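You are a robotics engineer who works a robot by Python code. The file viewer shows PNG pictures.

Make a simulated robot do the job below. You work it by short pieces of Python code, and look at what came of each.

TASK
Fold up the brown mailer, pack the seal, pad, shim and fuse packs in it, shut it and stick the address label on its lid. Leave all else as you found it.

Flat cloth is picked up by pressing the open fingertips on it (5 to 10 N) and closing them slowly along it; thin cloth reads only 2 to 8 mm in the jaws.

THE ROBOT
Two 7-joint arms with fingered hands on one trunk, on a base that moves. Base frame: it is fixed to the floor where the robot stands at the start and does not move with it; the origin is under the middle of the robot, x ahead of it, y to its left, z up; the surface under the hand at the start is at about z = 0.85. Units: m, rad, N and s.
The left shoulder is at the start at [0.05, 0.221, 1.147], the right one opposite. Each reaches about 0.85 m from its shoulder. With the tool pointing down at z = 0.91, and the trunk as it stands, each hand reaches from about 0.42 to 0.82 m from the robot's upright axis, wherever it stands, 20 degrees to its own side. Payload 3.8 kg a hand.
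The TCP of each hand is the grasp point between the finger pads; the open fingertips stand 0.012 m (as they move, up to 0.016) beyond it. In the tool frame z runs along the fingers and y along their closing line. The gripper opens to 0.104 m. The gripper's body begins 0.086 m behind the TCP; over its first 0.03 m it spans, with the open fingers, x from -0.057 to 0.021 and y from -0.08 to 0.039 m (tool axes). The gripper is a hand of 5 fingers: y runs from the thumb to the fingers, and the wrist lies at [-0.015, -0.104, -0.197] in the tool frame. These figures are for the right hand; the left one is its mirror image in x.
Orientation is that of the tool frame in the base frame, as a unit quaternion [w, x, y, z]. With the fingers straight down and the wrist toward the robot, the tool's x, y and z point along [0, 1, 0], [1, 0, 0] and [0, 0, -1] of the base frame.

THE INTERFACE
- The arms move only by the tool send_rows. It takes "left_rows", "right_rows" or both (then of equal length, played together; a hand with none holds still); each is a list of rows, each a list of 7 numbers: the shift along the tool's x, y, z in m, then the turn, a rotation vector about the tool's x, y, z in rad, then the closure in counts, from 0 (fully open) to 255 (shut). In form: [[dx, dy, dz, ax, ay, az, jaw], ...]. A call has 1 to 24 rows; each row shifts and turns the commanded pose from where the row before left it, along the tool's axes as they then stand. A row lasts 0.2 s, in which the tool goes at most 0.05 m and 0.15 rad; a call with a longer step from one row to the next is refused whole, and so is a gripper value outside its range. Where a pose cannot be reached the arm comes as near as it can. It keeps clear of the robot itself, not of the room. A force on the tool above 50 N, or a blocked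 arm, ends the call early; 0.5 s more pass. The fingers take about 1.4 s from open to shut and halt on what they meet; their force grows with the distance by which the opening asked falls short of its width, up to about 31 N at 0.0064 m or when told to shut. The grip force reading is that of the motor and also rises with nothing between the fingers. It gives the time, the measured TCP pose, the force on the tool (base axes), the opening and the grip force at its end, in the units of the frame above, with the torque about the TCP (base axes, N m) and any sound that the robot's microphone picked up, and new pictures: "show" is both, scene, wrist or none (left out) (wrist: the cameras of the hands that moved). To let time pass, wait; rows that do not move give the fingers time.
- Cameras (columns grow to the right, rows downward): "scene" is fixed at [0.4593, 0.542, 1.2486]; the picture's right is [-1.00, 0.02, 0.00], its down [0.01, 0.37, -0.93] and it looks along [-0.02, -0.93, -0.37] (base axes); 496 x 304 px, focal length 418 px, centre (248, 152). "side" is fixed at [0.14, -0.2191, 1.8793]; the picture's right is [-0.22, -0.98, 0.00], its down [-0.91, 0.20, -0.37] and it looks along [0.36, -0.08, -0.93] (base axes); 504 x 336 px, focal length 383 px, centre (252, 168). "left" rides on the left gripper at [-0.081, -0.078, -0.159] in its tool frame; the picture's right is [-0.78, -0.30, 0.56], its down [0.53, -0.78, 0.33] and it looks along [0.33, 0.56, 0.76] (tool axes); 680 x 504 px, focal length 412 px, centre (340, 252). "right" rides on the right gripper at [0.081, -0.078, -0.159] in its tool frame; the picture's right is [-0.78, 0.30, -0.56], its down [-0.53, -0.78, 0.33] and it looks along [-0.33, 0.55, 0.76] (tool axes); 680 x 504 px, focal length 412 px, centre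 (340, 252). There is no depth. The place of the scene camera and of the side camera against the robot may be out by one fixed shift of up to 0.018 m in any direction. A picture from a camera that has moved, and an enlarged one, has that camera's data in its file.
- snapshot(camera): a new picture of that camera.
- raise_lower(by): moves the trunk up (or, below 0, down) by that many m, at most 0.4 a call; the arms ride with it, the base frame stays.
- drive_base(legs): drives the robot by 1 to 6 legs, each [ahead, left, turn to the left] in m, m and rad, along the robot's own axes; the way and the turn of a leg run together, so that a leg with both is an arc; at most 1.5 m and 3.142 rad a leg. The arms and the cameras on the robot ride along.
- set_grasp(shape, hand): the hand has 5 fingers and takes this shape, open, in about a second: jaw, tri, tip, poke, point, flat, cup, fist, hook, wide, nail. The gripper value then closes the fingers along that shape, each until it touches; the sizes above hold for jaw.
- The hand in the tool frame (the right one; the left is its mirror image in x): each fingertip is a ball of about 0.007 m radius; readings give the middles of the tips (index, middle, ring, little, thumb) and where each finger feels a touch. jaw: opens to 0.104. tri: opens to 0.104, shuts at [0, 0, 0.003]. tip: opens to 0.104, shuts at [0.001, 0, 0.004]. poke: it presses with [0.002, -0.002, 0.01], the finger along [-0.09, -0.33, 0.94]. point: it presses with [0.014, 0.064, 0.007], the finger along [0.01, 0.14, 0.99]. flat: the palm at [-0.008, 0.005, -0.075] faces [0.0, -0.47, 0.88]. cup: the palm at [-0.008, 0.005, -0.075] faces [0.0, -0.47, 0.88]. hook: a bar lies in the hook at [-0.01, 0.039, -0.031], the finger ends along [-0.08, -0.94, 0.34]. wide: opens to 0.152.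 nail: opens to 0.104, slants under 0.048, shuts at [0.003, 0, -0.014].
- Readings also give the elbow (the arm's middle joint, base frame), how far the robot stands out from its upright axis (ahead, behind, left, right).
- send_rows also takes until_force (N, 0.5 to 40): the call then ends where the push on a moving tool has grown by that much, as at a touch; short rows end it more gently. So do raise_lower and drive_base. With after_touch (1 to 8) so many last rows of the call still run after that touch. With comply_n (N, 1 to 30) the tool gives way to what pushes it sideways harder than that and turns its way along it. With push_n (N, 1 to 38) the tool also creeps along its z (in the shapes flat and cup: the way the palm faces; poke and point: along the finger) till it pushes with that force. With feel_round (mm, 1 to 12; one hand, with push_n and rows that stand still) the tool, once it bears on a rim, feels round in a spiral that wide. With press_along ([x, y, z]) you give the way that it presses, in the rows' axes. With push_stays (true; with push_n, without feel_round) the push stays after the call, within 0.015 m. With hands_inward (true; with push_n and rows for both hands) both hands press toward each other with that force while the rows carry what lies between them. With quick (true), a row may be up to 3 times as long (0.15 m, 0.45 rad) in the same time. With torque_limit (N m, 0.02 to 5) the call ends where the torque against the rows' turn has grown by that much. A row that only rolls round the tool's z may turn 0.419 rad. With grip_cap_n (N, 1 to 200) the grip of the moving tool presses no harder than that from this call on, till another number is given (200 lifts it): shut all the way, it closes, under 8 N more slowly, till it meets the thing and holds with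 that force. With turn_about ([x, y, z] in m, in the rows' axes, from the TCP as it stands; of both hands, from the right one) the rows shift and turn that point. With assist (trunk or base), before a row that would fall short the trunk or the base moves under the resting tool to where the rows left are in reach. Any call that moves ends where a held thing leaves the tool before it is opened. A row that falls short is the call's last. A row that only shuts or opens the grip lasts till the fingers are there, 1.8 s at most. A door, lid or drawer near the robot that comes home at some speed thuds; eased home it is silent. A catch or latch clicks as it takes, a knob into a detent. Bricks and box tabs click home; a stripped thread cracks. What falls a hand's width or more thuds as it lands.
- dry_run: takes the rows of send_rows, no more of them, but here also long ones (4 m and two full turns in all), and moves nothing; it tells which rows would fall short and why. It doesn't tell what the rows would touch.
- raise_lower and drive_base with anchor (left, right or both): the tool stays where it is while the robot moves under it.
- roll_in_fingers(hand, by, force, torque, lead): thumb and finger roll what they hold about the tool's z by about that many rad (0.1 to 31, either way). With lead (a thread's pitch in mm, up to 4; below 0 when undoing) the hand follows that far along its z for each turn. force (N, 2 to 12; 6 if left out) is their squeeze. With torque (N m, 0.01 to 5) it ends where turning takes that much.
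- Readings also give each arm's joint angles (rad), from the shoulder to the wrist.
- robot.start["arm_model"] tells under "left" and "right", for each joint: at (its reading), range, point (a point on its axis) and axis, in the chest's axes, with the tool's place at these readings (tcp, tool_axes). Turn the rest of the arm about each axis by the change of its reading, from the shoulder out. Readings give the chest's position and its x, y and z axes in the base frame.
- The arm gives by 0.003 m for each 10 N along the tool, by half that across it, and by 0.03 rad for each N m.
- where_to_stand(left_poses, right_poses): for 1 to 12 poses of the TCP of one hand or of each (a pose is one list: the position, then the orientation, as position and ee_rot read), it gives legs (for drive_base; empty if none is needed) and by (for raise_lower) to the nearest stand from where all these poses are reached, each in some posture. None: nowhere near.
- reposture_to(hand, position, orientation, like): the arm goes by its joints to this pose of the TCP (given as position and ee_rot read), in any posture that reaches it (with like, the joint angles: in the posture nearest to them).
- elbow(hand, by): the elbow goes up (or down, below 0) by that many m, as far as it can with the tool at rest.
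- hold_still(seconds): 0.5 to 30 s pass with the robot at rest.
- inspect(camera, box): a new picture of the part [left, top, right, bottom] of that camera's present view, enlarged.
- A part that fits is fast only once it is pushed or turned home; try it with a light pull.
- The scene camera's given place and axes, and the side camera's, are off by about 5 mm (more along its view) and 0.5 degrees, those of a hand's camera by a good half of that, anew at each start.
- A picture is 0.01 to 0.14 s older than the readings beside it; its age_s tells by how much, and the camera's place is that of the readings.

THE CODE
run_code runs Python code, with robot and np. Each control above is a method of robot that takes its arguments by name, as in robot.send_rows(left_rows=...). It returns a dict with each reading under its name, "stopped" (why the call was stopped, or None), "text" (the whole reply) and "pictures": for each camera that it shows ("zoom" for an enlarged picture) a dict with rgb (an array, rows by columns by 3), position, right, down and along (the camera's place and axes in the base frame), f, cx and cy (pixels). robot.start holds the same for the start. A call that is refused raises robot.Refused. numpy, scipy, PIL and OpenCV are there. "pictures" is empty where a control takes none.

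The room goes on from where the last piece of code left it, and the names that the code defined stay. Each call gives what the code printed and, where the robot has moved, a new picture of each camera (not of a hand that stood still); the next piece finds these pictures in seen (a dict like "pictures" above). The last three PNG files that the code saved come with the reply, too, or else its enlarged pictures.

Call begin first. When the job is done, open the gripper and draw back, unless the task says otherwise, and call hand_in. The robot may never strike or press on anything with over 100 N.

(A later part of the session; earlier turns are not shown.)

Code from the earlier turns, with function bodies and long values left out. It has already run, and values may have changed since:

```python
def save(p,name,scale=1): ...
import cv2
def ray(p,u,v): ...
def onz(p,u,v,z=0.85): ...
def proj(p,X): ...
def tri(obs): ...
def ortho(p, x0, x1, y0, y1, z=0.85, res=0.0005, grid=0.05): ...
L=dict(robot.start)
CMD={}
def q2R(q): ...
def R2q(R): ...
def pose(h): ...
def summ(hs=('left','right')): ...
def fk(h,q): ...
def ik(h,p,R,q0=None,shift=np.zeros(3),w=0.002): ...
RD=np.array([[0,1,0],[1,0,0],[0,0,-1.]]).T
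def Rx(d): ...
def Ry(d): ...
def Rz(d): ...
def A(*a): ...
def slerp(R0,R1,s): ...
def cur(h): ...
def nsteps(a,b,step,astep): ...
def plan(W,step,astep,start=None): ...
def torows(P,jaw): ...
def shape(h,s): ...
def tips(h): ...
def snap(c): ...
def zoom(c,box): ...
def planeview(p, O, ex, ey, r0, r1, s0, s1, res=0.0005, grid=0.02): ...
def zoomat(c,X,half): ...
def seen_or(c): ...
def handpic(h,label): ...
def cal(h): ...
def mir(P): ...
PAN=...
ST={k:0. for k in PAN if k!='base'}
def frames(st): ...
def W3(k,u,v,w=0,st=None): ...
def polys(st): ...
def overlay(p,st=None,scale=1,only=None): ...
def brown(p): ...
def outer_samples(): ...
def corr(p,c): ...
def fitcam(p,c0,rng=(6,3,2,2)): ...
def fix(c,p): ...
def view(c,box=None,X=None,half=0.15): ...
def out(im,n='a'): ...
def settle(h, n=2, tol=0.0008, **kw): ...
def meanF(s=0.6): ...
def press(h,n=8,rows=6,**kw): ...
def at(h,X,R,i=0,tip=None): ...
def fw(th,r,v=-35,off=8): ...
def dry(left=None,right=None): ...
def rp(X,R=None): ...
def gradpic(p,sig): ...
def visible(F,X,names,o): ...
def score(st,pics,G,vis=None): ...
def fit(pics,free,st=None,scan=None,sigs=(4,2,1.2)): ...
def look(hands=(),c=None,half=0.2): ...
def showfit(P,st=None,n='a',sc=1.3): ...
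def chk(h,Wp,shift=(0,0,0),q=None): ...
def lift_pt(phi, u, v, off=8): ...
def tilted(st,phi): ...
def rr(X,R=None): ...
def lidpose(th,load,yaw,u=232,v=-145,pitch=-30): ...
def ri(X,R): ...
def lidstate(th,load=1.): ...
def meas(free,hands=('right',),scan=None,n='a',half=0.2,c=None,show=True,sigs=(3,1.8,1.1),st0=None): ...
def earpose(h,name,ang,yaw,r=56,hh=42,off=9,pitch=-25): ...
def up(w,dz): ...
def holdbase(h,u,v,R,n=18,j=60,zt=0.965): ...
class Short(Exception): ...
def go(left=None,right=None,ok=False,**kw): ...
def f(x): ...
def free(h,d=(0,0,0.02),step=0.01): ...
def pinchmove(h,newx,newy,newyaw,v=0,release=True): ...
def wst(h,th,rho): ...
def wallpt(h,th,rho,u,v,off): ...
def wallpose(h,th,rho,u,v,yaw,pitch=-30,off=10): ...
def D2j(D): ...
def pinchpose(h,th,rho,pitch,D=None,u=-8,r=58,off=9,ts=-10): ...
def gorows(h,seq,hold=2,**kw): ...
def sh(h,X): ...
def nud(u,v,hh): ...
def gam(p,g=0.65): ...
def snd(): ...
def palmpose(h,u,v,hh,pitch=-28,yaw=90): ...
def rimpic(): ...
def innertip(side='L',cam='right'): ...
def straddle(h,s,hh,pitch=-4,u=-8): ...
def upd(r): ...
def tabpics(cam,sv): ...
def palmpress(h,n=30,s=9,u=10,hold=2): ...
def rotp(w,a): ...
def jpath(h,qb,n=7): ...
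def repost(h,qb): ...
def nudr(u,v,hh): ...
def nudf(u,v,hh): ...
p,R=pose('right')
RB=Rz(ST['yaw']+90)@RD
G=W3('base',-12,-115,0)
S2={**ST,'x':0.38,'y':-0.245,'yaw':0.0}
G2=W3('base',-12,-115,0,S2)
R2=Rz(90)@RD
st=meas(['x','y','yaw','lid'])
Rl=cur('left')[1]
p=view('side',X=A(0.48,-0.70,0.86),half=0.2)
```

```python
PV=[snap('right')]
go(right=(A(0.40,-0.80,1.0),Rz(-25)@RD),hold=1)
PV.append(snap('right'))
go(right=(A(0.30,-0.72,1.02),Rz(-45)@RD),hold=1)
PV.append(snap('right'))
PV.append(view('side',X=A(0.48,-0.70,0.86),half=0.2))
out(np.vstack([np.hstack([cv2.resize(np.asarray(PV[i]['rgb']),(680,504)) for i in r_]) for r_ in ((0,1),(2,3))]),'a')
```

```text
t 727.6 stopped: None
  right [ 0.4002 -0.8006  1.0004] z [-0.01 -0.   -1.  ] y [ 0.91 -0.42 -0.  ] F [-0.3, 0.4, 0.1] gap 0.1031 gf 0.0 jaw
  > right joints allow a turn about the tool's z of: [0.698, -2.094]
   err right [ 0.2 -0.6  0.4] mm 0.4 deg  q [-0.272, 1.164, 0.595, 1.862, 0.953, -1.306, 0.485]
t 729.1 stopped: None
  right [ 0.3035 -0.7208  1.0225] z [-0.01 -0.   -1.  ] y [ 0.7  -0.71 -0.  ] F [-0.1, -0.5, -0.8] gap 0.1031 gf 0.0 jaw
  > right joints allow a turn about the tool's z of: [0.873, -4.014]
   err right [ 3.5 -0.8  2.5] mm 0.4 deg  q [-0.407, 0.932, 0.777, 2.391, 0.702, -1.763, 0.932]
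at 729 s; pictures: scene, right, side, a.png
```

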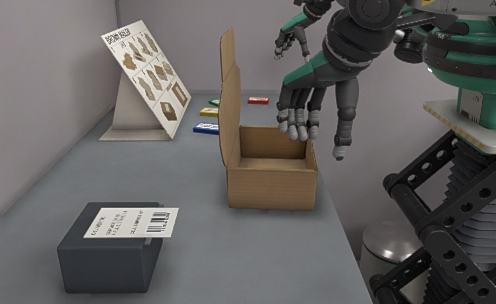

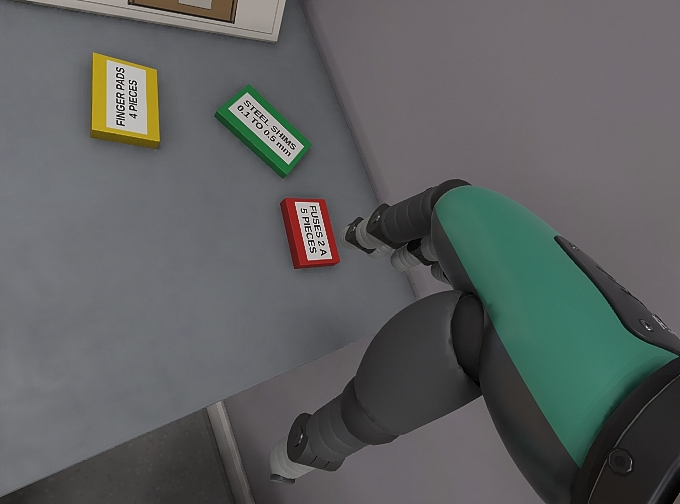

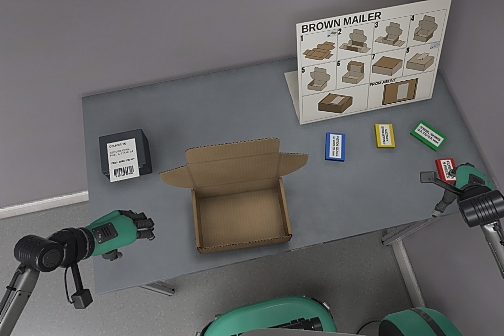

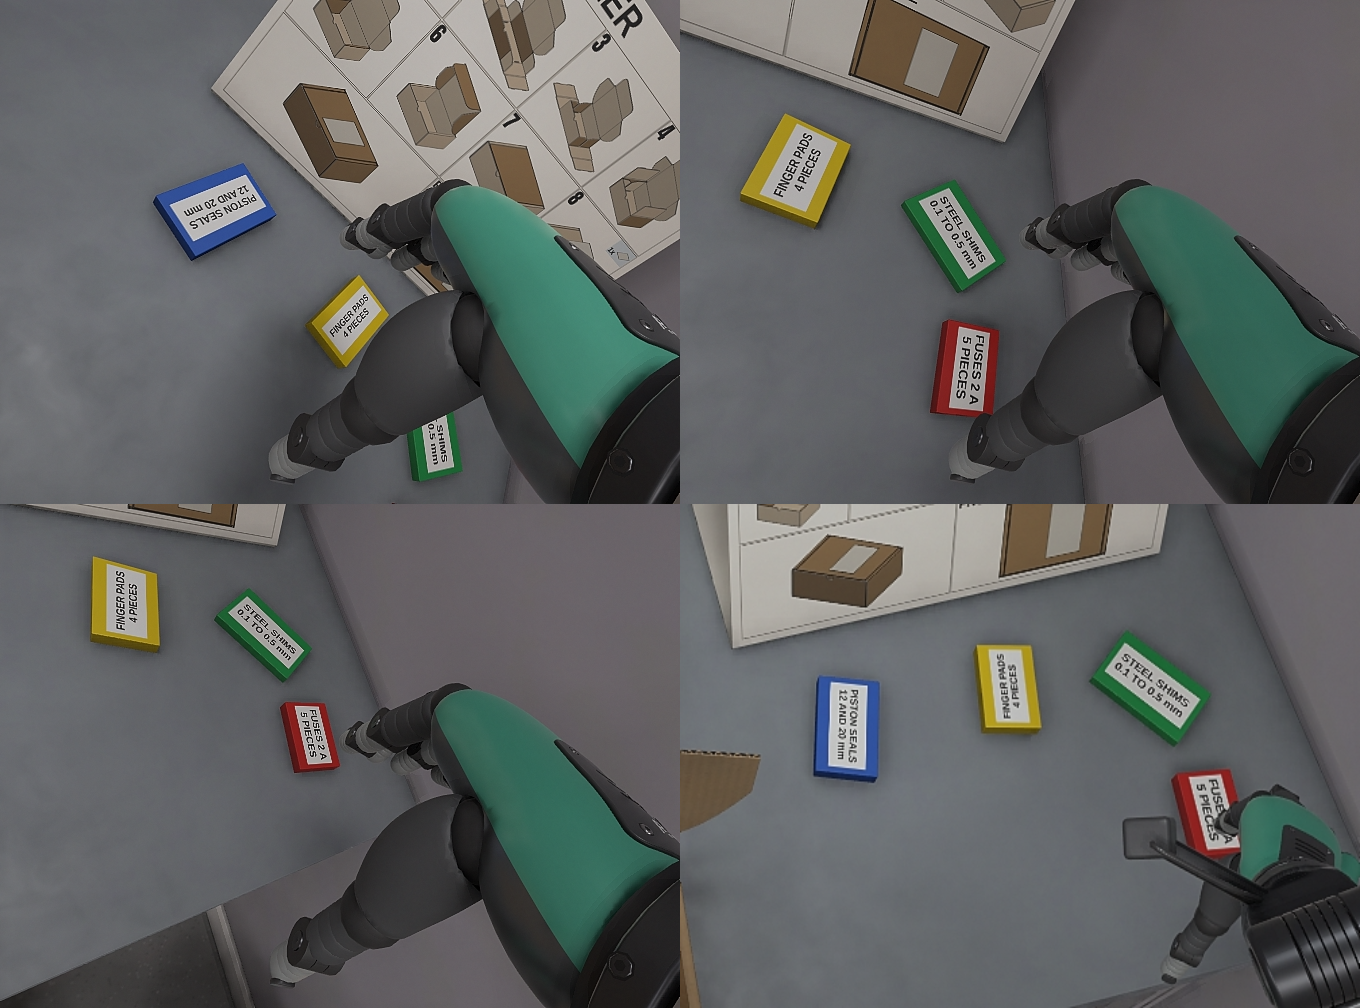

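```python
from scipy.optimize import least_squares
HUE={'blue':(100,125),'yellow':(20,32),'green':(58,76),'red':(170,186)}
def cmask(p,c):
    hsv=cv2.cvtColor(np.asarray(p['rgb']).astype(np.uint8),cv2.COLOR_RGB2HSV).astype(int)
    h=hsv[...,0];lo,hi=HUE[c]
    m=(((h>=lo)&(h<=hi))|((h+180>=lo)&(h+180<=hi)))&(hsv[...,1]>(165 if c!='blue' else 120))&(hsv[...,2]>25)
    return m.astype(np.uint8)
def pcorners(q,z0=0.851):
    x,y,yaw,l,w,h=q
    return np.array([A(x,y,z0)+Rz(yaw)@A(a*l/2,b*w/2,c*h) for a in(-1,1) for b in(-1,1) for c in(0,1)])
ANG=np.radians(np.arange(0,360,10));DIRS=np.c_[np.cos(ANG),np.sin(ANG)]
def fitpack(c,views,q0,z0=0.851,fixdim=False):
    S=[]
    for p in views:
        m=cmask(p,c);uv=proj(p,pcorners(q0,z0));cen=uv.mean(0);rad=np.linalg.norm(uv-cen,axis=1).max()*1.5
        m=cv2.morphologyEx(m,cv2.MORPH_OPEN,np.ones((2,2),np.uint8)) if False else m
        n,lab,stt,cs=cv2.connectedComponentsWithStats(m)
        keep=[i for i in range(1,n) if stt[i,4]>40 and np.linalg.norm(cs[i]-cen)<rad]
        ys,xs=np.nonzero(np.isin(lab,keep));pts=np.c_[xs,ys]+0.5
        S.append((p,(pts@DIRS.T).max(0)+0.3,p['f']/((A(q0[0],q0[1],z0)-p['position'])@p['along'])))
    def res(q):
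        if fixdim: q=np.r_[q,q0[3:]]
        return np.concatenate([((proj(p,pcorners(q,z0))@DIRS.T).max(0)-s)/k*1000 for p,s,k in S])
    x0=np.array(q0[:3] if fixdim else q0,float)
    r=least_squares(res,x0,x_scale=[.01,.01,5,.01,.01,.005][:len(x0)],loss='soft_l1')
    q=np.r_[r.x,q0[3:]] if fixdim else r.x
    print(c,q.round(4),'rms mm',np.sqrt((r.fun**2).mean()).round(2));return q
PK={}
PK['blue']=fitpack('blue',[PV[0],PV[3]],[0.54,-0.555,-17,0.085,0.052,0.015])
PK['yellow']=fitpack('yellow',[PV[0],PV[1],PV[2]],[0.54,-0.705,-12,0.08,0.05,0.015])
PK['green']=fitpack('green',[PV[1],PV[2]],[0.51,-0.83,35,0.09,0.05,0.012])
PK['red']=fitpack('red',[PV[1],PV[2]],[0.395,-0.84,-7,0.07,0.05,0.015])
fitpack('blue',[PV[0]],PK['blue']);fitpack('yellow',[PV[3]],PK['yellow']);fitpack('green',[PV[3]],PK['green'])
```

```text
blue [  0.5399  -0.5594 -18.1876   0.0869   0.0547   0.0039] rms mm 0.83
yellow [  0.5391  -0.7124 -13.0797   0.0761   0.0485   0.0049] rms mm 1.36
green [ 0.5123 -0.8404 37.1673  0.0867  0.0538  0.0046] rms mm 0.7
red [ 0.396  -0.8486 -7.9533  0.0678  0.0479  0.0076] rms mm 1.16
blue [  0.5355  -0.5597 -18.3358   0.0817   0.0531   0.0125] rms mm 0.14
yellow [  0.5429  -0.7104 -13.4225   0.0736   0.0487   0.0057] rms mm 0.3
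green [ 0.517  -0.8395 36.1294  0.0864  0.0569  0.    ] rms mm 0.31
at 729 s; pictures: none, as the robot has not moved
```

```python
for c,vs in (('blue',[0]),('yellow',[0,1,2]),('green',[1,2]),('red',[1,2])):
    qs=[]
    for i in vs:
        q0=PK[c].copy();q0[5]=0.012;qs.append(fitpack(c,[PV[i]],q0))
    PK[c]=np.mean(qs,0)
print(PK)
```

```text
blue [  0.5355  -0.5597 -18.3358   0.0817   0.0531   0.0125] rms mm 0.14
yellow [  0.5386  -0.7095 -12.6969   0.0706   0.0468   0.0122] rms mm 0.29
yellow [  0.537   -0.712  -13.0622   0.0725   0.0482   0.0096] rms mm 0.32
yellow [  0.5349  -0.7119 -12.8355   0.0711   0.0475   0.0114] rms mm 0.29
green [ 0.5135 -0.8404 37.0354  0.0876  0.0552  0.0024] rms mm 0.32
green [ 0.5133 -0.8427 37.1241  0.0871  0.0579  0.0005] rms mm 0.32
red [ 0.3968 -0.8455 -7.2813  0.0658  0.043   0.0158] rms mm 0.48
red [ 0.3944 -0.8474 -7.9582  0.0677  0.0458  0.0106] rms mm 0.33
{'blue': array([  0.5355,  -0.5597, -18.3358,   0.0817,   0.0531,   0.0125]), 'yellow': array([  0.5368,  -0.7111, -12.8649,   0.0714,   0.0475,   0.0111]), 'green': array([ 0.5134, -0.8415, 37.0797,  0.0874,  0.0565,  0.0015]), 'red': array([ 0.3956, -0.8465, -7.6197,  0.0668,  0.0444,  0.0132])}
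at 729 s; pictures: none, as the robot has not moved
```

```python
pg=view('right',X=A(0.513,-0.841,0.855),half=0.05);pr=view('right',X=A(0.395,-0.846,0.855),half=0.05)
out(np.vstack([np.hstack([gam(pg,0.7),gam(pr,0.7)]),np.hstack([np.repeat(cmask(pg,'green')[...,None]*255,3,2),np.repeat(cmask(pr,'red')[...,None]*255,3,2)])]),'a')
```

```text
at 729 s; pictures: a.png
```

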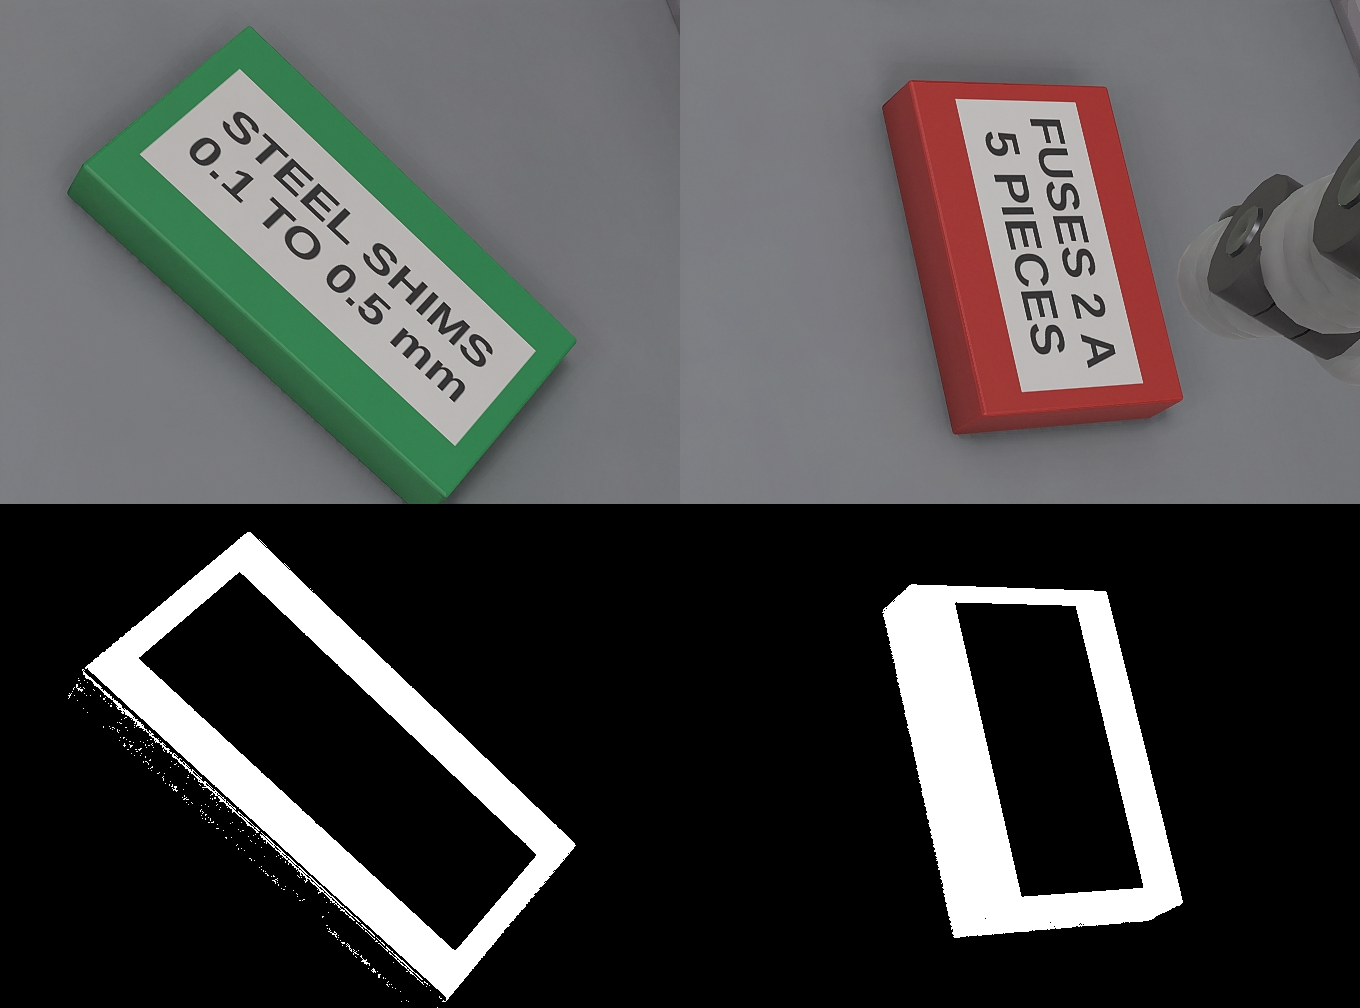

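```python
def cmask(p,c):
    hsv=cv2.cvtColor(np.asarray(p['rgb']).astype(np.uint8),cv2.COLOR_RGB2HSV).astype(int)
    h=hsv[...,0];lo,hi=HUE[c]
    m=(((h>=lo)&(h<=hi))|((h+180>=lo)&(h+180<=hi)))&(hsv[...,1]>(135 if c=='yellow' else 110))&(hsv[...,2]>20)
    return m.astype(np.uint8)
pg=view('right',X=A(0.51,-0.838,0.855),half=0.06)
for c,vs in (('blue',[PV[0]]),('yellow',PV[:3]),('green',[PV[1],PV[2],pg]),('red',[PV[2],pr])):
    qs=[]
    for p in vs:
        q0=PK[c].copy();q0[5]=0.012;qs.append(fitpack(c,[p],q0))
    PK[c]=np.mean(qs,0)
for c in PK:
    q=PK[c]
    for dy in (90,-90):
        R=Rz(q[2]+dy)@RD
        print(c,round(q[2]+dy));chk('right',[(A(q[0],q[1],0.865),R),(A(q[0],q[1],0.98),R)],q=A(0.3,0.7,0.2,1.9,0.7,-1.1,0.3))
```

```text
blue [  0.5357  -0.5597 -18.3044   0.0819   0.0532   0.0122] rms mm 0.15
yellow [  0.5392  -0.7098 -12.4912   0.0719   0.0479   0.0113] rms mm 0.3
yellow [  0.5362  -0.7118 -12.9952   0.0718   0.0483   0.0119] rms mm 0.31
yellow [  0.5344  -0.7117 -12.5971   0.0709   0.0478   0.013 ] rms mm 0.24
green [ 0.5118 -0.8386 36.7872  0.0875  0.0567  0.007 ] rms mm 0.32
green [ 0.5092 -0.8386 36.4772  0.0876  0.0545  0.0088] rms mm 0.35
green [ 0.5089 -0.8381 36.188   0.0879  0.0555  0.0096] rms mm 0.13
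red [ 0.3943 -0.8468 -7.8877  0.0681  0.0459  0.0119] rms mm 0.16
red [ 0.3943 -0.847  -7.8302  0.0683  0.0466  0.0118] rms mm 0.07
blue 72
   right [ 0.81  0.45 -0.14  1.    1.07 -1.59 -1.32] e 0.000 0.000 elb [ 0.19 -0.61  1.04] wr [ 0.52 -0.66  1.06]
   right [ 0.94  0.49 -0.12  1.14  1.1  -1.78 -1.14] e 0.000 0.000 elb [ 0.21 -0.62  1.07] wr [ 0.52 -0.66  1.18]
blue -108
   right [ 0.9   0.05 -0.2   0.93 -0.44 -1.98  1.84] e 0.000 0.000 elb [ 0.23 -0.49  1.04] wr [ 0.55 -0.46  1.06]
   right [ 1.05 -0.27  0.33  1.08 -1.17 -1.98  1.44] e 0.000 0.000 elb [ 0.24 -0.42  1.07] wr [ 0.55 -0.46  1.18]
yellow 77
   right [ 1.26  0.56 -0.2   0.2   1.01 -1.59 -1.9 ] e 0.015 0.037 elb [ 0.24 -0.64  1.14] wr [ 0.51 -0.8   1.07]
   right [ 1.47  0.58 -0.25  0.19  0.97 -1.77 -1.8 ] e 0.004 0.010 elb [ 0.24 -0.64  1.2 ] wr [ 0.52 -0.81  1.18]
yellow -103
   right [ 0.9   0.36 -0.23  0.91 -0.23 -1.78  1.64] e 0.000 0.000 elb [ 0.22 -0.58  1.05] wr [ 0.54 -0.61  1.06]
   right [ 1.01  0.3  -0.06  1.06 -0.46 -1.98  1.4 ] e 0.000 0.000 elb [ 0.24 -0.57  1.07] wr [ 0.54 -0.61  1.18]
green 126
   right [ 1.31  0.68 -0.6   0.19  1.01 -1.85 -2.76] e 0.079 0.195 elb [ 0.23 -0.65  1.16] wr [ 0.49 -0.84  1.09]
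   right [ 1.59  0.73 -1.39  0.19  1.67 -1.98 -2.7 ] e 0.071 0.171 elb [ 0.23 -0.66  1.2 ] wr [ 0.5  -0.85  1.19]
green -54
   right [ 0.54  0.68  0.02  1.22  0.19 -1.27  0.72] e 0.000 0.000 elb [ 0.12 -0.67  1.02] wr [ 0.44 -0.76  1.06]
   right [ 0.69  0.76  0.03  1.34  0.23 -1.52  0.65] e 0.000 0.000 elb [ 0.14 -0.69  1.06] wr [ 0.44 -0.76  1.18]
red 82
   right [ 1.13  0.83  0.04  0.2   0.84 -1.82 -2.23] e 0.007 0.017 elb [ 0.18 -0.7   1.14] wr [ 0.39 -0.94  1.07]
   right [ 1.51  0.87 -0.09  0.06  0.71 -1.96 -2.19] e 0.003 0.008 elb [ 0.19 -0.71  1.21] wr [ 0.4  -0.96  1.18]
red -98
   right [ 0.33  0.64  0.17  1.48 -0.08 -1.76  1.36] e 0.000 0.000 elb [ 0.08 -0.66  1.  ] wr [ 0.39 -0.74  1.06]
   right [ 0.53  0.58  0.29  1.6  -0.26 -1.98  1.08] e 0.000 0.000 elb [ 0.12 -0.65  1.01] wr [ 0.39 -0.74  1.18]
at 729 s; pictures: 794_zoom.png
```

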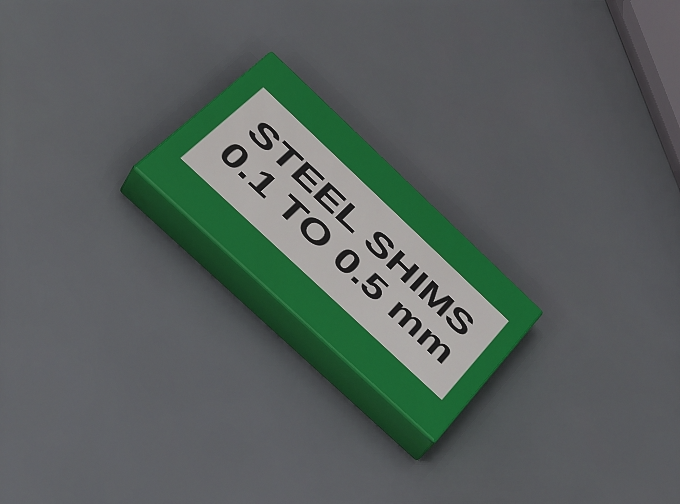

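```python
PK['green'][:]=[0.5092,-0.8383,36.3,0.088,0.0555,0.0096]
shape('right','tri')
def jfor(gap): return int(round(255*(1-gap/0.104)))
def overpack(c,yaw,gap,z=0.905,via=[]):
    q=PK[c];R=Rz(yaw)@RD
    T=A(q[0],q[1],0)+R@A(0.002,0,0)
    go(right=via+[(T+A(0,0,0.96),R)],jr=jfor(gap),hold=1,quiet=True)
    go(right=(T+A(0,0,z),R),step=0.02,hold=1,quiet=True);settle('right');summ(['right']);print(tips('right'),L['right_joint angles'])
overpack('blue',PK['blue'][2]+90,0.074,via=[(A(0.42,-0.64,1.0),Rz(15)@RD)])
p=snap('right');out(gam(view('right',X=A(0.536,-0.56,0.87),half=0.07),0.7),'a')
```

```text
right tri [[0.0076, 0.0549, 0.0036], [-0.0096, 0.0587, 0.0039], [-0.0257, -0.0084, -0.0511], [-0.0364, -0.0091, -0.0568], [0.0006, -0.0599, 0.0029]] 0.1031 None
t 736.4 stopped: None
  right [ 0.5336 -0.5569  0.9058] z [-0. -0. -1.] y [ 0.31  0.95 -0.  ] F [0.6, -0.5, 0.3] gap 0.0768 gf 0.1 tri
  > right joints allow a turn about the tool's z of: [2.793, -0.524]
[[ 0.5394 -0.5131  0.9019]
 [ 0.5562 -0.5176  0.9024]
 [ 0.5549 -0.5715  0.9622]
 [ 0.5657 -0.5767  0.968 ]
 [ 0.5189 -0.5992  0.9028]] [0.92, 0.688, -0.55, 1.072, 1.456, -1.454, -1.194]
at 736 s; pictures: scene, right, side, a.png
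```

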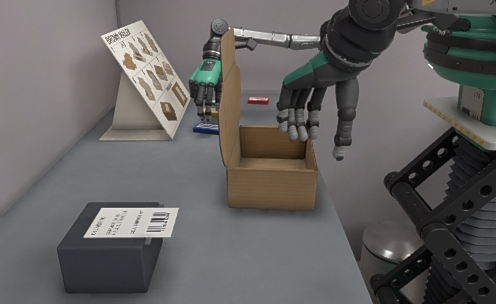

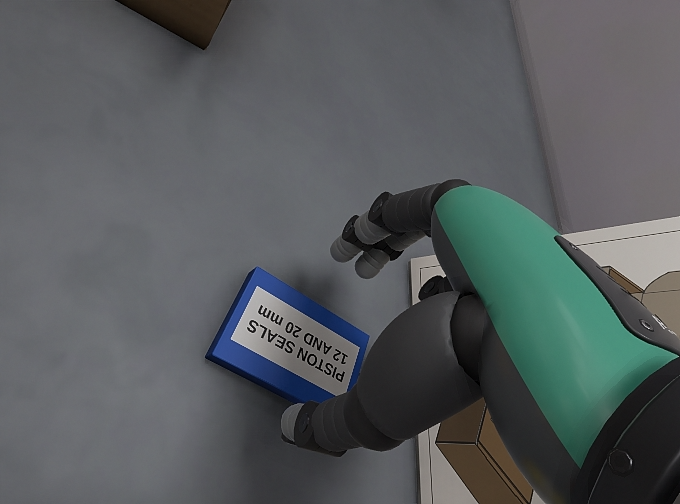

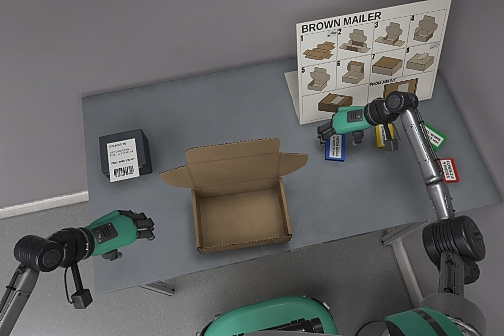

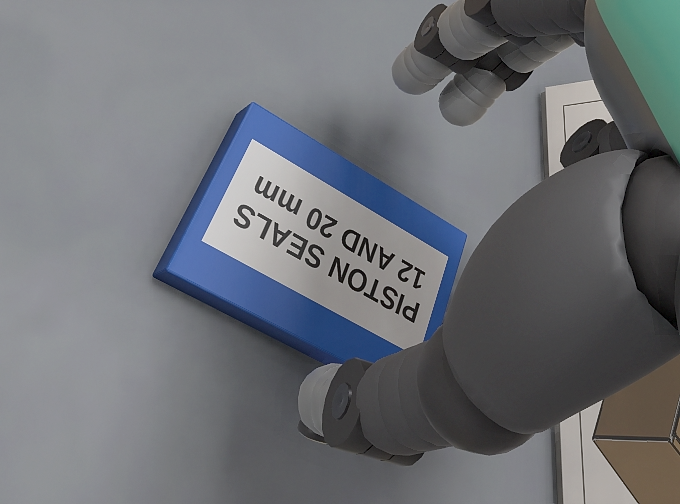

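```python
def grabpack(c,cap=12):
    p,R=cur('right')
    go(right=(A(p[0],p[1],0.872),R),step=0.012,hold=1,quiet=True)
    r=go(right=(A(p[0],p[1],0.857),R),step=0.002,until_force=2.5,quiet=True);print('touch',pose('right')[0],L['right_contact_force'],r['stopped'])
    p1=pose('right')[0];CMD.pop('right',None)
    go(right=(p1+A(0,0,0.0008),R),quiet=True)
    go(right=cur('right'),jr=255,hold=3,grip_cap_n=cap)
    z0=pose('right')[0][2]
    go(right=(cur('right')[0]+A(0,0,0.03),R),step=0.008,hold=2)
    return z0
print(PK['blue'][:2],cur('right')[0])
zg=grabpack('blue')
out(gam(view('right',X=pose('right')[0],half=0.07),0.7),'a')
```

```text
[ 0.5357 -0.5597] [ 0.5338 -0.559   0.905 ]
touch [ 0.5326 -0.5587  0.8611] [0.5, -0.2, 1.9] stopped in row 7 (right hand): the force on the tool changed by as much as was asked; the commanded pose now lies on the row's line, as far along as the tool got
t 742.0 stopped: None
  right [ 0.5317 -0.5597  0.8624] z [ 0. -0. -1.] y [0.31 0.95 0.  ] F [-0.5, 0.2, -0.4] gap 0.0476 gf 11.8 tri
  > left_mean force: [-0.18, -0.07, -0.12]
  > right_mean force: [0.06, 0.23, 0.67]
  > right_touch: [[0.0076, 0.0222, 0.0036], [-0.0096, 0.0222, 0.0043], -, -, [0.0004, -0.0323, 0.0031]]
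  > right joints allow a turn about the tool's z of: [3.491, -0.524]
   err right [-0.9 -1.   0.5] mm 0.2 deg  q [0.873, 0.654, -0.55, 1.005, 1.443, -1.389, -1.274]
t 743.3 stopped: None
  right [ 0.5326 -0.559   0.893 ] z [ 0. -0. -1.] y [0.31 0.95 0.  ] F [0.1, 0.2, -1.1] gap 0.0471 gf 11.7 tri
  > left_mean force: [0.17, -0.07, -0.31]
  > right_mean force: [0.31, 0.36, 0.2]
  > right_touch: [[0.0088, 0.0216, 0.0037], [-0.0074, 0.0217, 0.0038], -, -, [-0.0006, -0.0318, 0.003]]
  > right joints allow a turn about the tool's z of: [3.665, -0.524]
   err right [ 0.  -0.3  1.1] mm 0.2 deg  q [0.897, 0.679, -0.538, 1.059, 1.445, -1.436, -1.218]
at 743 s; pictures: scene, right, side, a.png
```

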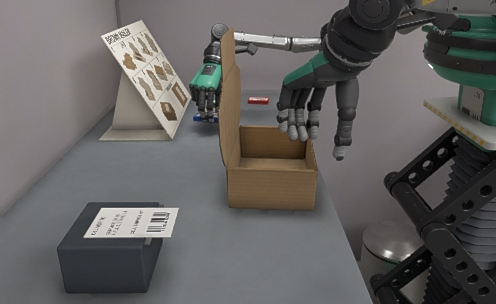

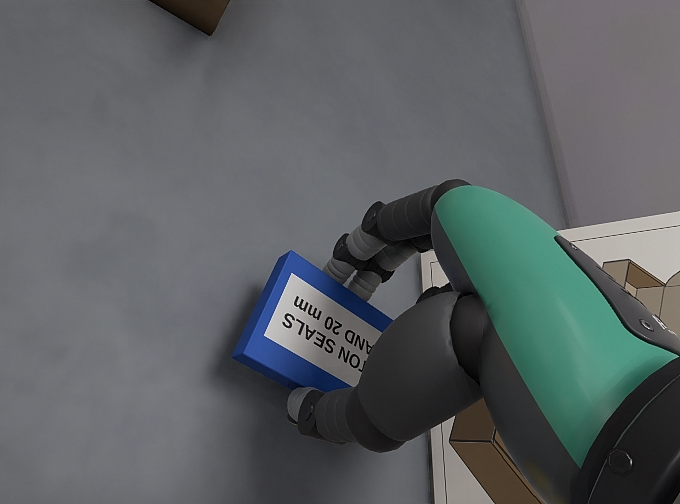

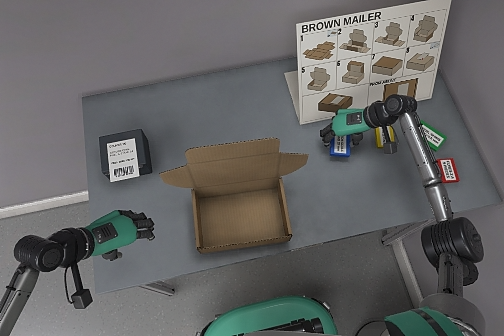

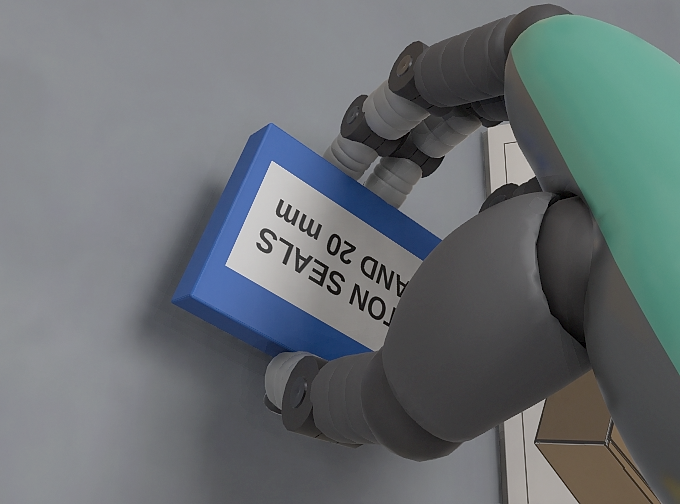

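```python
def placepack(u,v,yawrel,h0,gapopen,off=A(-0.002,-0.005,0),via=[]):
    R=Rz(ST['yaw']+yawrel)@RD;X=W3('base',u,v,0)-R@off
    p,R0=cur('right')
    go(right=[(A(p[0],p[1],0.97),R0)]+via+[(A(X[0]-0.012,X[1],0.975),R)],step=0.03,hold=1,quiet=True)
    zt=0.8625+h0
    go(right=[(A(X[0],X[1],0.94),R),(A(X[0],X[1],zt+0.012),R)],step=0.015,hold=1,quiet=True);settle('right',tol=0.0015)
    r=go(right=(A(X[0],X[1],zt-0.005),R),step=0.002,until_force=2.0,quiet=True);print('touch',pose('right')[0],L['right_contact_force'],r['stopped'])
    CMD.pop('right',None)
    go(right=(pose('right')[0]+A(0,0,0.0005),R),jr=jfor(gapopen),hold=2,ok=True)
    go(right=[(cur('right')[0]+A(0,0,0.03),R),(A(X[0]-0.015,X[1],0.985),R)],step=0.015,hold=1,quiet=True)
placepack(8,45,90,0.002,0.064,via=[(A(0.37,-0.54,0.975),Rz(80)@RD),(A(0.365,-0.36,0.975),Rz(85)@RD)])
```

```text
touch [ 0.3994 -0.1965  0.8648] [0.2, -0.2, 1.1] stopped in row 8 (right hand): the force on the tool changed by as much as was asked; the commanded pose now lies on the row's line, as far along as the tool got
t 754.1 stopped: None
  right [ 0.3981 -0.1963  0.8656] z [ 0.01 -0.   -1.  ] y [0.08 1.   0.  ] F [0.1, -0.4, -0.5] gap 0.0655 gf 0.1 tri
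  > left_mean force: [0.01, -0.09, -0.23]
  > right_mean force: [-0.19, 0.14, -0.58]
  > right_touch: [-, [-0.0094, 0.0658, -0.0364], -, -, -]
  > right joints allow a turn about the tool's z of: [2.269, -2.269]
   err right [-1.3  0.2  0.3] mm 0.4 deg  q [0.784, 0.305, -0.939, 1.592, 1.093, -1.241, -0.597]
at 756 s; pictures: scene, right, side
```

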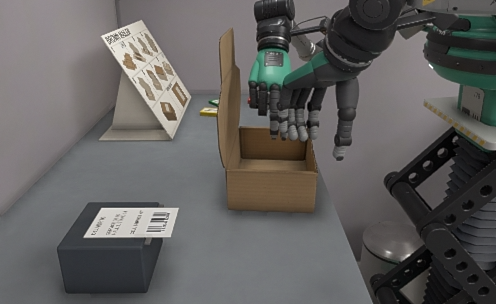

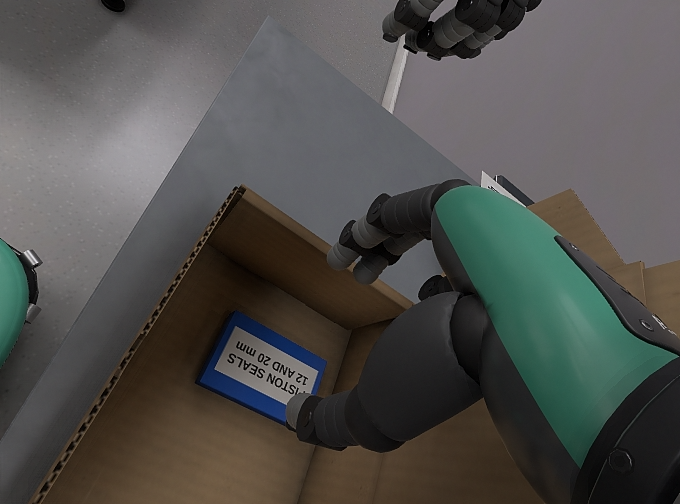

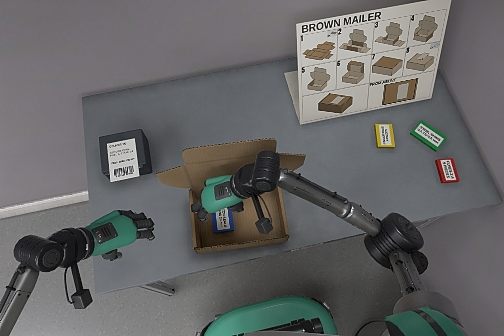

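```python
R=cur('right')[1]
go(right=[(A(0.36,-0.22,1.0),R),(A(0.35,-0.43,1.0),R)],hold=1,quiet=True)
st=meas(['x','y','yaw','lid','tuck'])
for k in ['x','y','yaw','lid']: ST[k]=st[k]
qb=PK['blue'].copy();qb[:3]=[0.398,-0.2,-4]
PB={'blue':fitpack('blue',[view('side',X=W3('base',0,0),half=0.12)],qb,z0=0.853,fixdim=True)}
print((PB['blue'][:2]-W3('base',0,0)[:2])@Rz(ST['yaw'])[:2,:2]*1000)
```

```text
fit 441.3 {'x': 0.3891, 'y': -0.2376, 'yaw': -4.5, 'lid': -0.7, 'tuck': 1.9}
blue [ 0.4062 -0.198  -4.6078  0.0819  0.0532  0.0122] rms mm 0.46
[13.9405 40.8278]
at 759 s; pictures: scene, right, side, a.png
```

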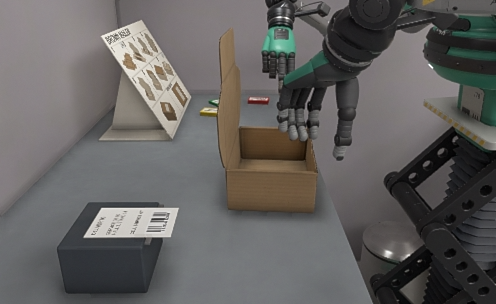

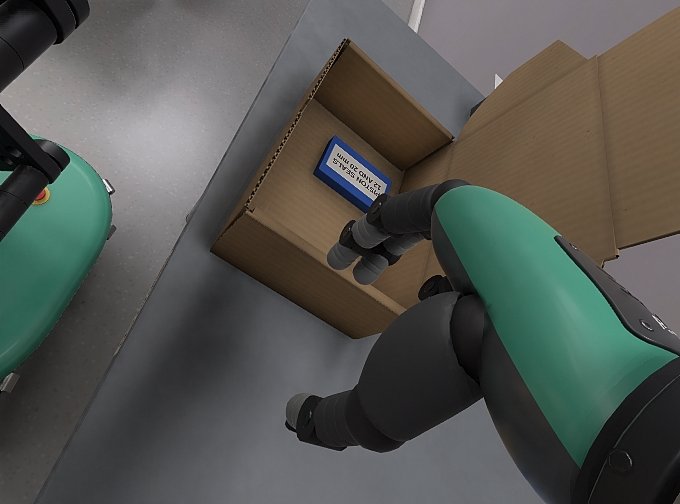

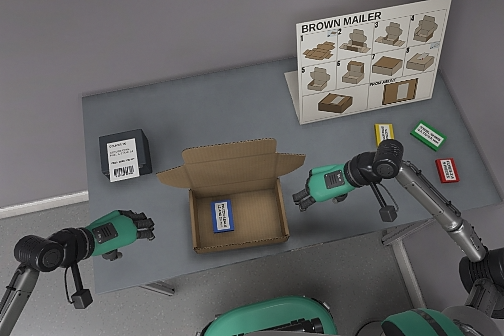

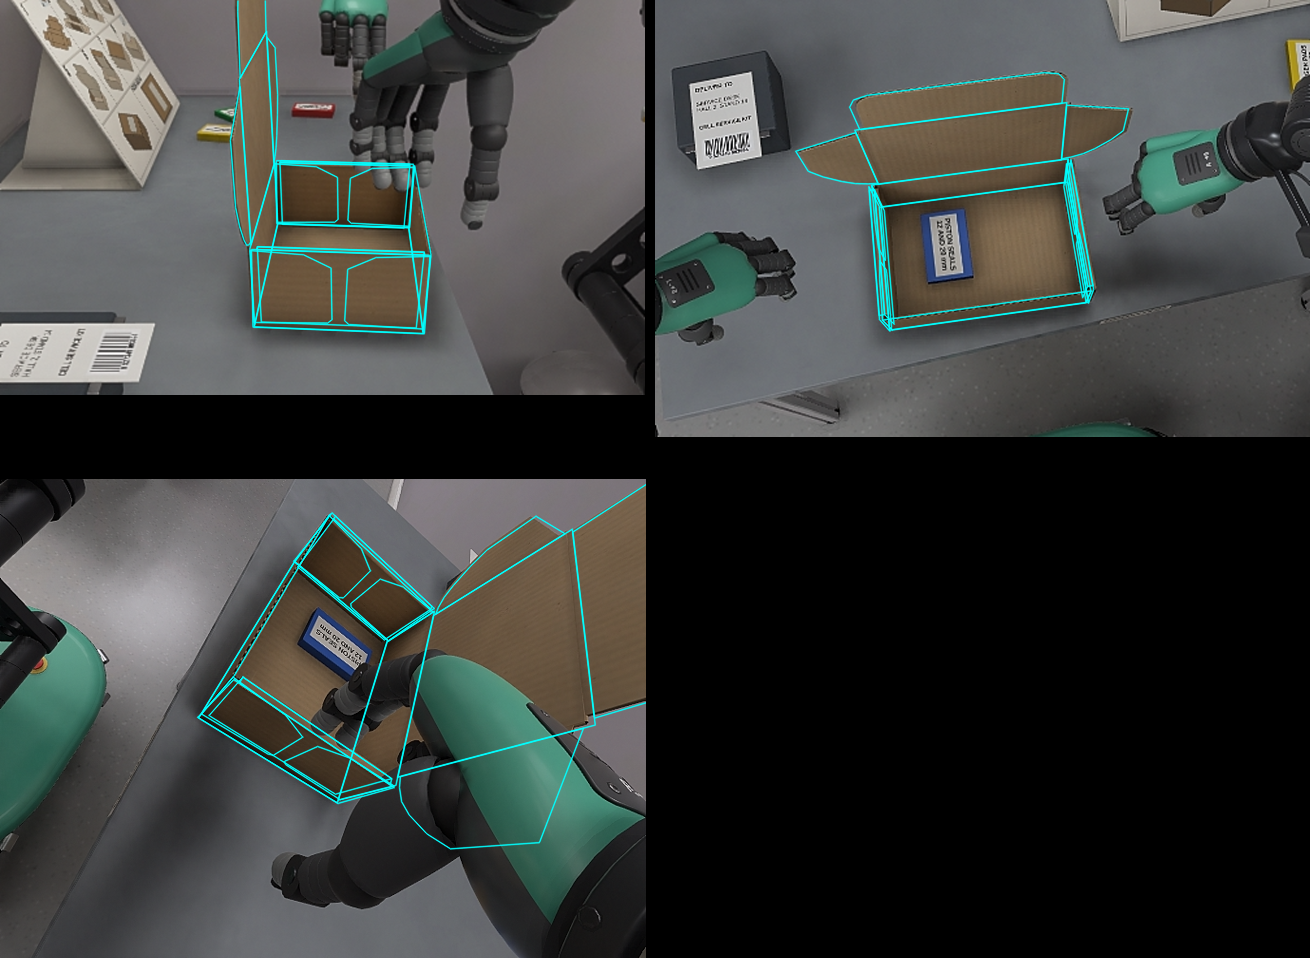

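```python
def overpack(c,yaw,gap,z=0.905,via=[],off=A(-0.001,-0.003,0)):
    q=PK[c];R=Rz(yaw)@RD
    T=A(q[0],q[1],0)-R@off
    go(right=via+[(T+A(0,0,0.96),R)],jr=jfor(gap),hold=1,quiet=True)
    go(right=(T+A(0,0,z),R),step=0.02,hold=1,quiet=True);settle('right');summ(['right']);print(tips('right'),L['right_joint angles'])
overpack('yellow',PK['yellow'][2],0.090,via=[(A(0.36,-0.55,1.0),Rz(60)@RD),(A(0.44,-0.64,0.98),Rz(10)@RD)],off=A(-0.001,-0.002,0))
p=view('right',X=A(0.536,-0.711,0.87),half=0.07);im=np.ascontiguousarray(gam(p,0.7))
for u_ in proj(p,pcorners(PK['yellow'])): cv2.circle(im,(int(u_[0]),int(u_[1])),3,(0,255,255),-1)
out(im,'a')
```

```text
t 765.3 stopped: None
  right [ 0.5379 -0.7109  0.9064] z [-0.01  0.   -1.  ] y [ 0.98 -0.22 -0.01] F [0.1, 0.6, 0.4] gap 0.0909 gf 0.0 tri
  > right joints allow a turn about the tool's z of: [1.92, -1.222]
[[ 0.5917 -0.7139  0.9022]
 [ 0.5867 -0.7315  0.9024]
 [ 0.5257 -0.7337  0.9619]
 [ 0.5216 -0.7446  0.9674]
 [ 0.4862 -0.6995  0.9043]] [0.576, 0.929, -0.347, 1.443, 0.768, -1.114, 0.363]
at 765 s; pictures: scene, right, side, a.png
```

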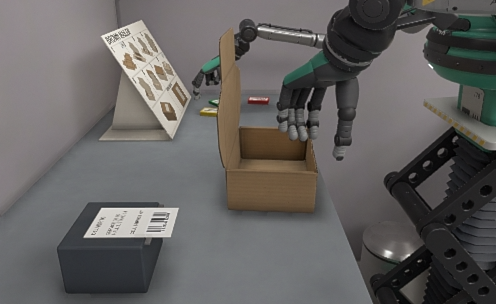

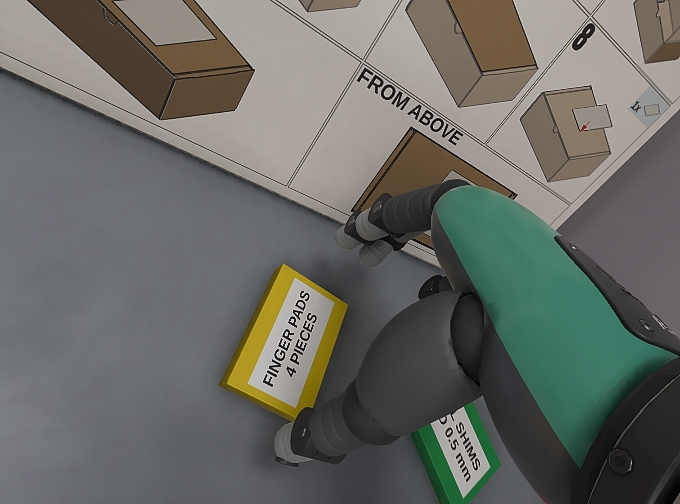

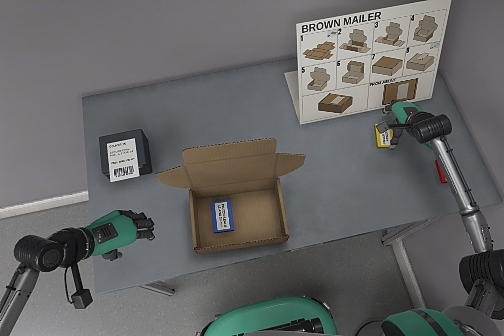

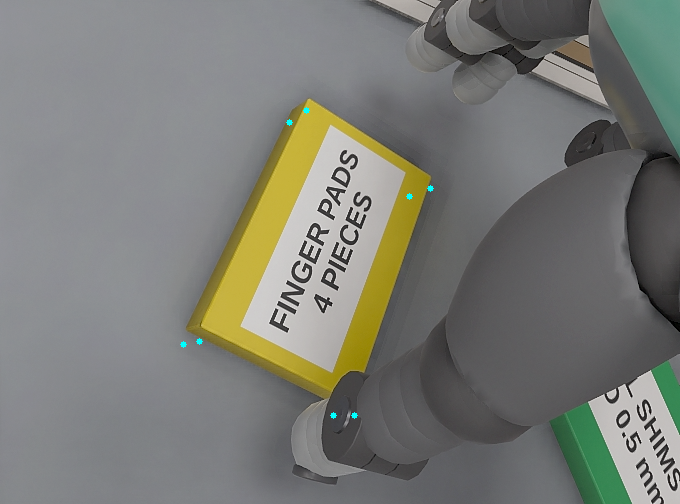

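```python
p,R=cur('right');go(right=(p+A(0.003,0,0),R),quiet=True,hold=1)
zg=grabpack('yellow')
out(gam(view('right',X=pose('right')[0],half=0.07),0.7),'a')
```

```text
touch [ 0.5437 -0.7093  0.8613] [0.9, 0.0, 1.0] stopped in row 8 (right hand): the force on the tool changed by as much as was asked; the commanded pose now lies on the row's line, as far along as the tool got
t 771.8 stopped: None
  right [ 0.5426 -0.7088  0.8614] z [-0.  0. -1.] y [ 0.98 -0.22 -0.  ] F [0.2, 0.7, 0.5] gap 0.0708 gf 12.1 tri
  > left_mean force: [0.06, -0.05, -0.02]
  > right_mean force: [-0.18, 0.06, -0.13]
  > right_touch: [[0.0092, 0.0374, 0.0043], [-0.0089, 0.0367, 0.0044], -, -, [-0.0006, -0.0386, 0.0036]]
  > right joints allow a turn about the tool's z of: [1.745, -1.222]
   err right [-1.1  0.5 -0.7] mm 0.2 deg  q [0.55, 0.874, -0.372, 1.365, 0.724, -1.019, 0.351]
t 773.2 stopped: None
  right [ 0.5437 -0.7082  0.8923] z [-0.  0. -1.] y [ 0.98 -0.22 -0.  ] F [-0.4, -0.1, 0.1] gap 0.0696 gf 12.6 tri
  > left_mean force: [0.24, 0.35, 0.27]
  > right_mean force: [-0.07, 0.18, -0.21]
  > right_touch: [[0.0088, 0.0367, 0.0045], [-0.008, 0.0368, 0.0044], -, -, [-0.0003, -0.0383, 0.0033]]
  > right joints allow a turn about the tool's z of: [1.92, -1.222]
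   err right [0.  1.1 0.2] mm 0.2 deg  q [0.581, 0.897, -0.356, 1.403, 0.744, -1.084, 0.351]
at 773 s; pictures: scene, right, side, a.png
```

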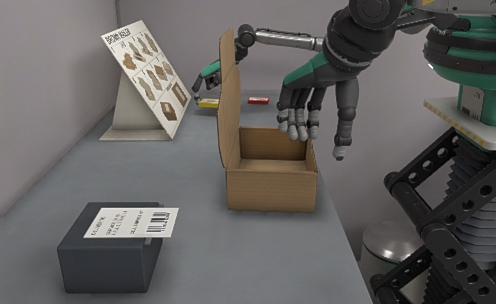

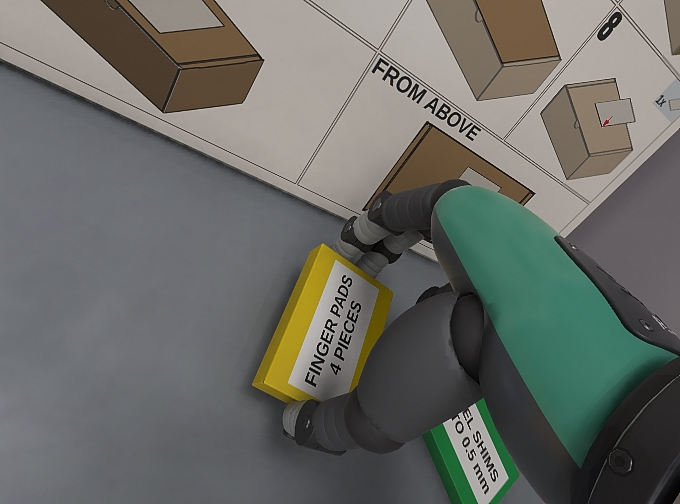

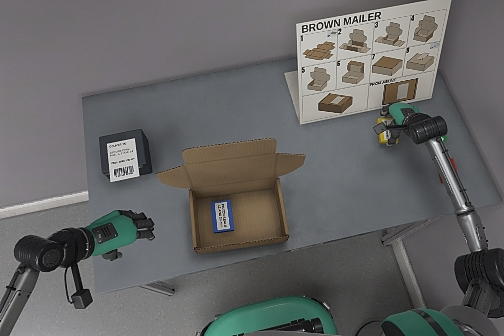

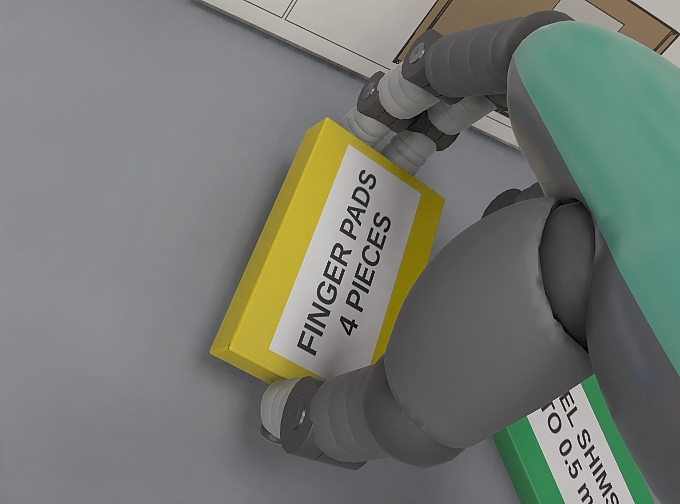

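```python
placepack(0,42,0,0.0142,0.082,off=A(-0.001,-0.001,0),via=[(A(0.42,-0.62,0.975),Rz(20)@RD),(A(0.365,-0.52,0.975),Rz(45)@RD),(A(0.36,-0.36,0.975),Rz(40)@RD),(A(0.365,-0.26,0.975),Rz(10)@RD)])
print(L['right_joint angles'])
```

```text
touch [ 0.3914 -0.1945  0.8778] [0.6, 0.7, 1.9] stopped in row 8 (right hand): the force on the tool changed by as much as was asked; the commanded pose now lies on the row's line, as far along as the tool got
t 785.5 stopped: None
  right [ 0.3924 -0.1952  0.8782] z [ 0.   -0.01 -1.  ] y [ 1.   -0.08  0.  ] F [-0.2, 0.8, 0.7] gap 0.0814 gf 0.1 tri
  > left_mean force: [-0.3, 0.15, 0.15]
  > right_mean force: [0.3, -0.27, 0.13]
  > right joints allow a turn about the tool's z of: [0.524, -4.014]
   err right [ 1.  -0.7 -0.1] mm 0.6 deg  q [0.771, 0.171, -1.183, 1.803, 0.093, -1.716, 1.258]
[0.986, 0.141, -1.143, 1.937, 0.298, -1.957, 1.292]
at 787 s; pictures: scene, right, side
```

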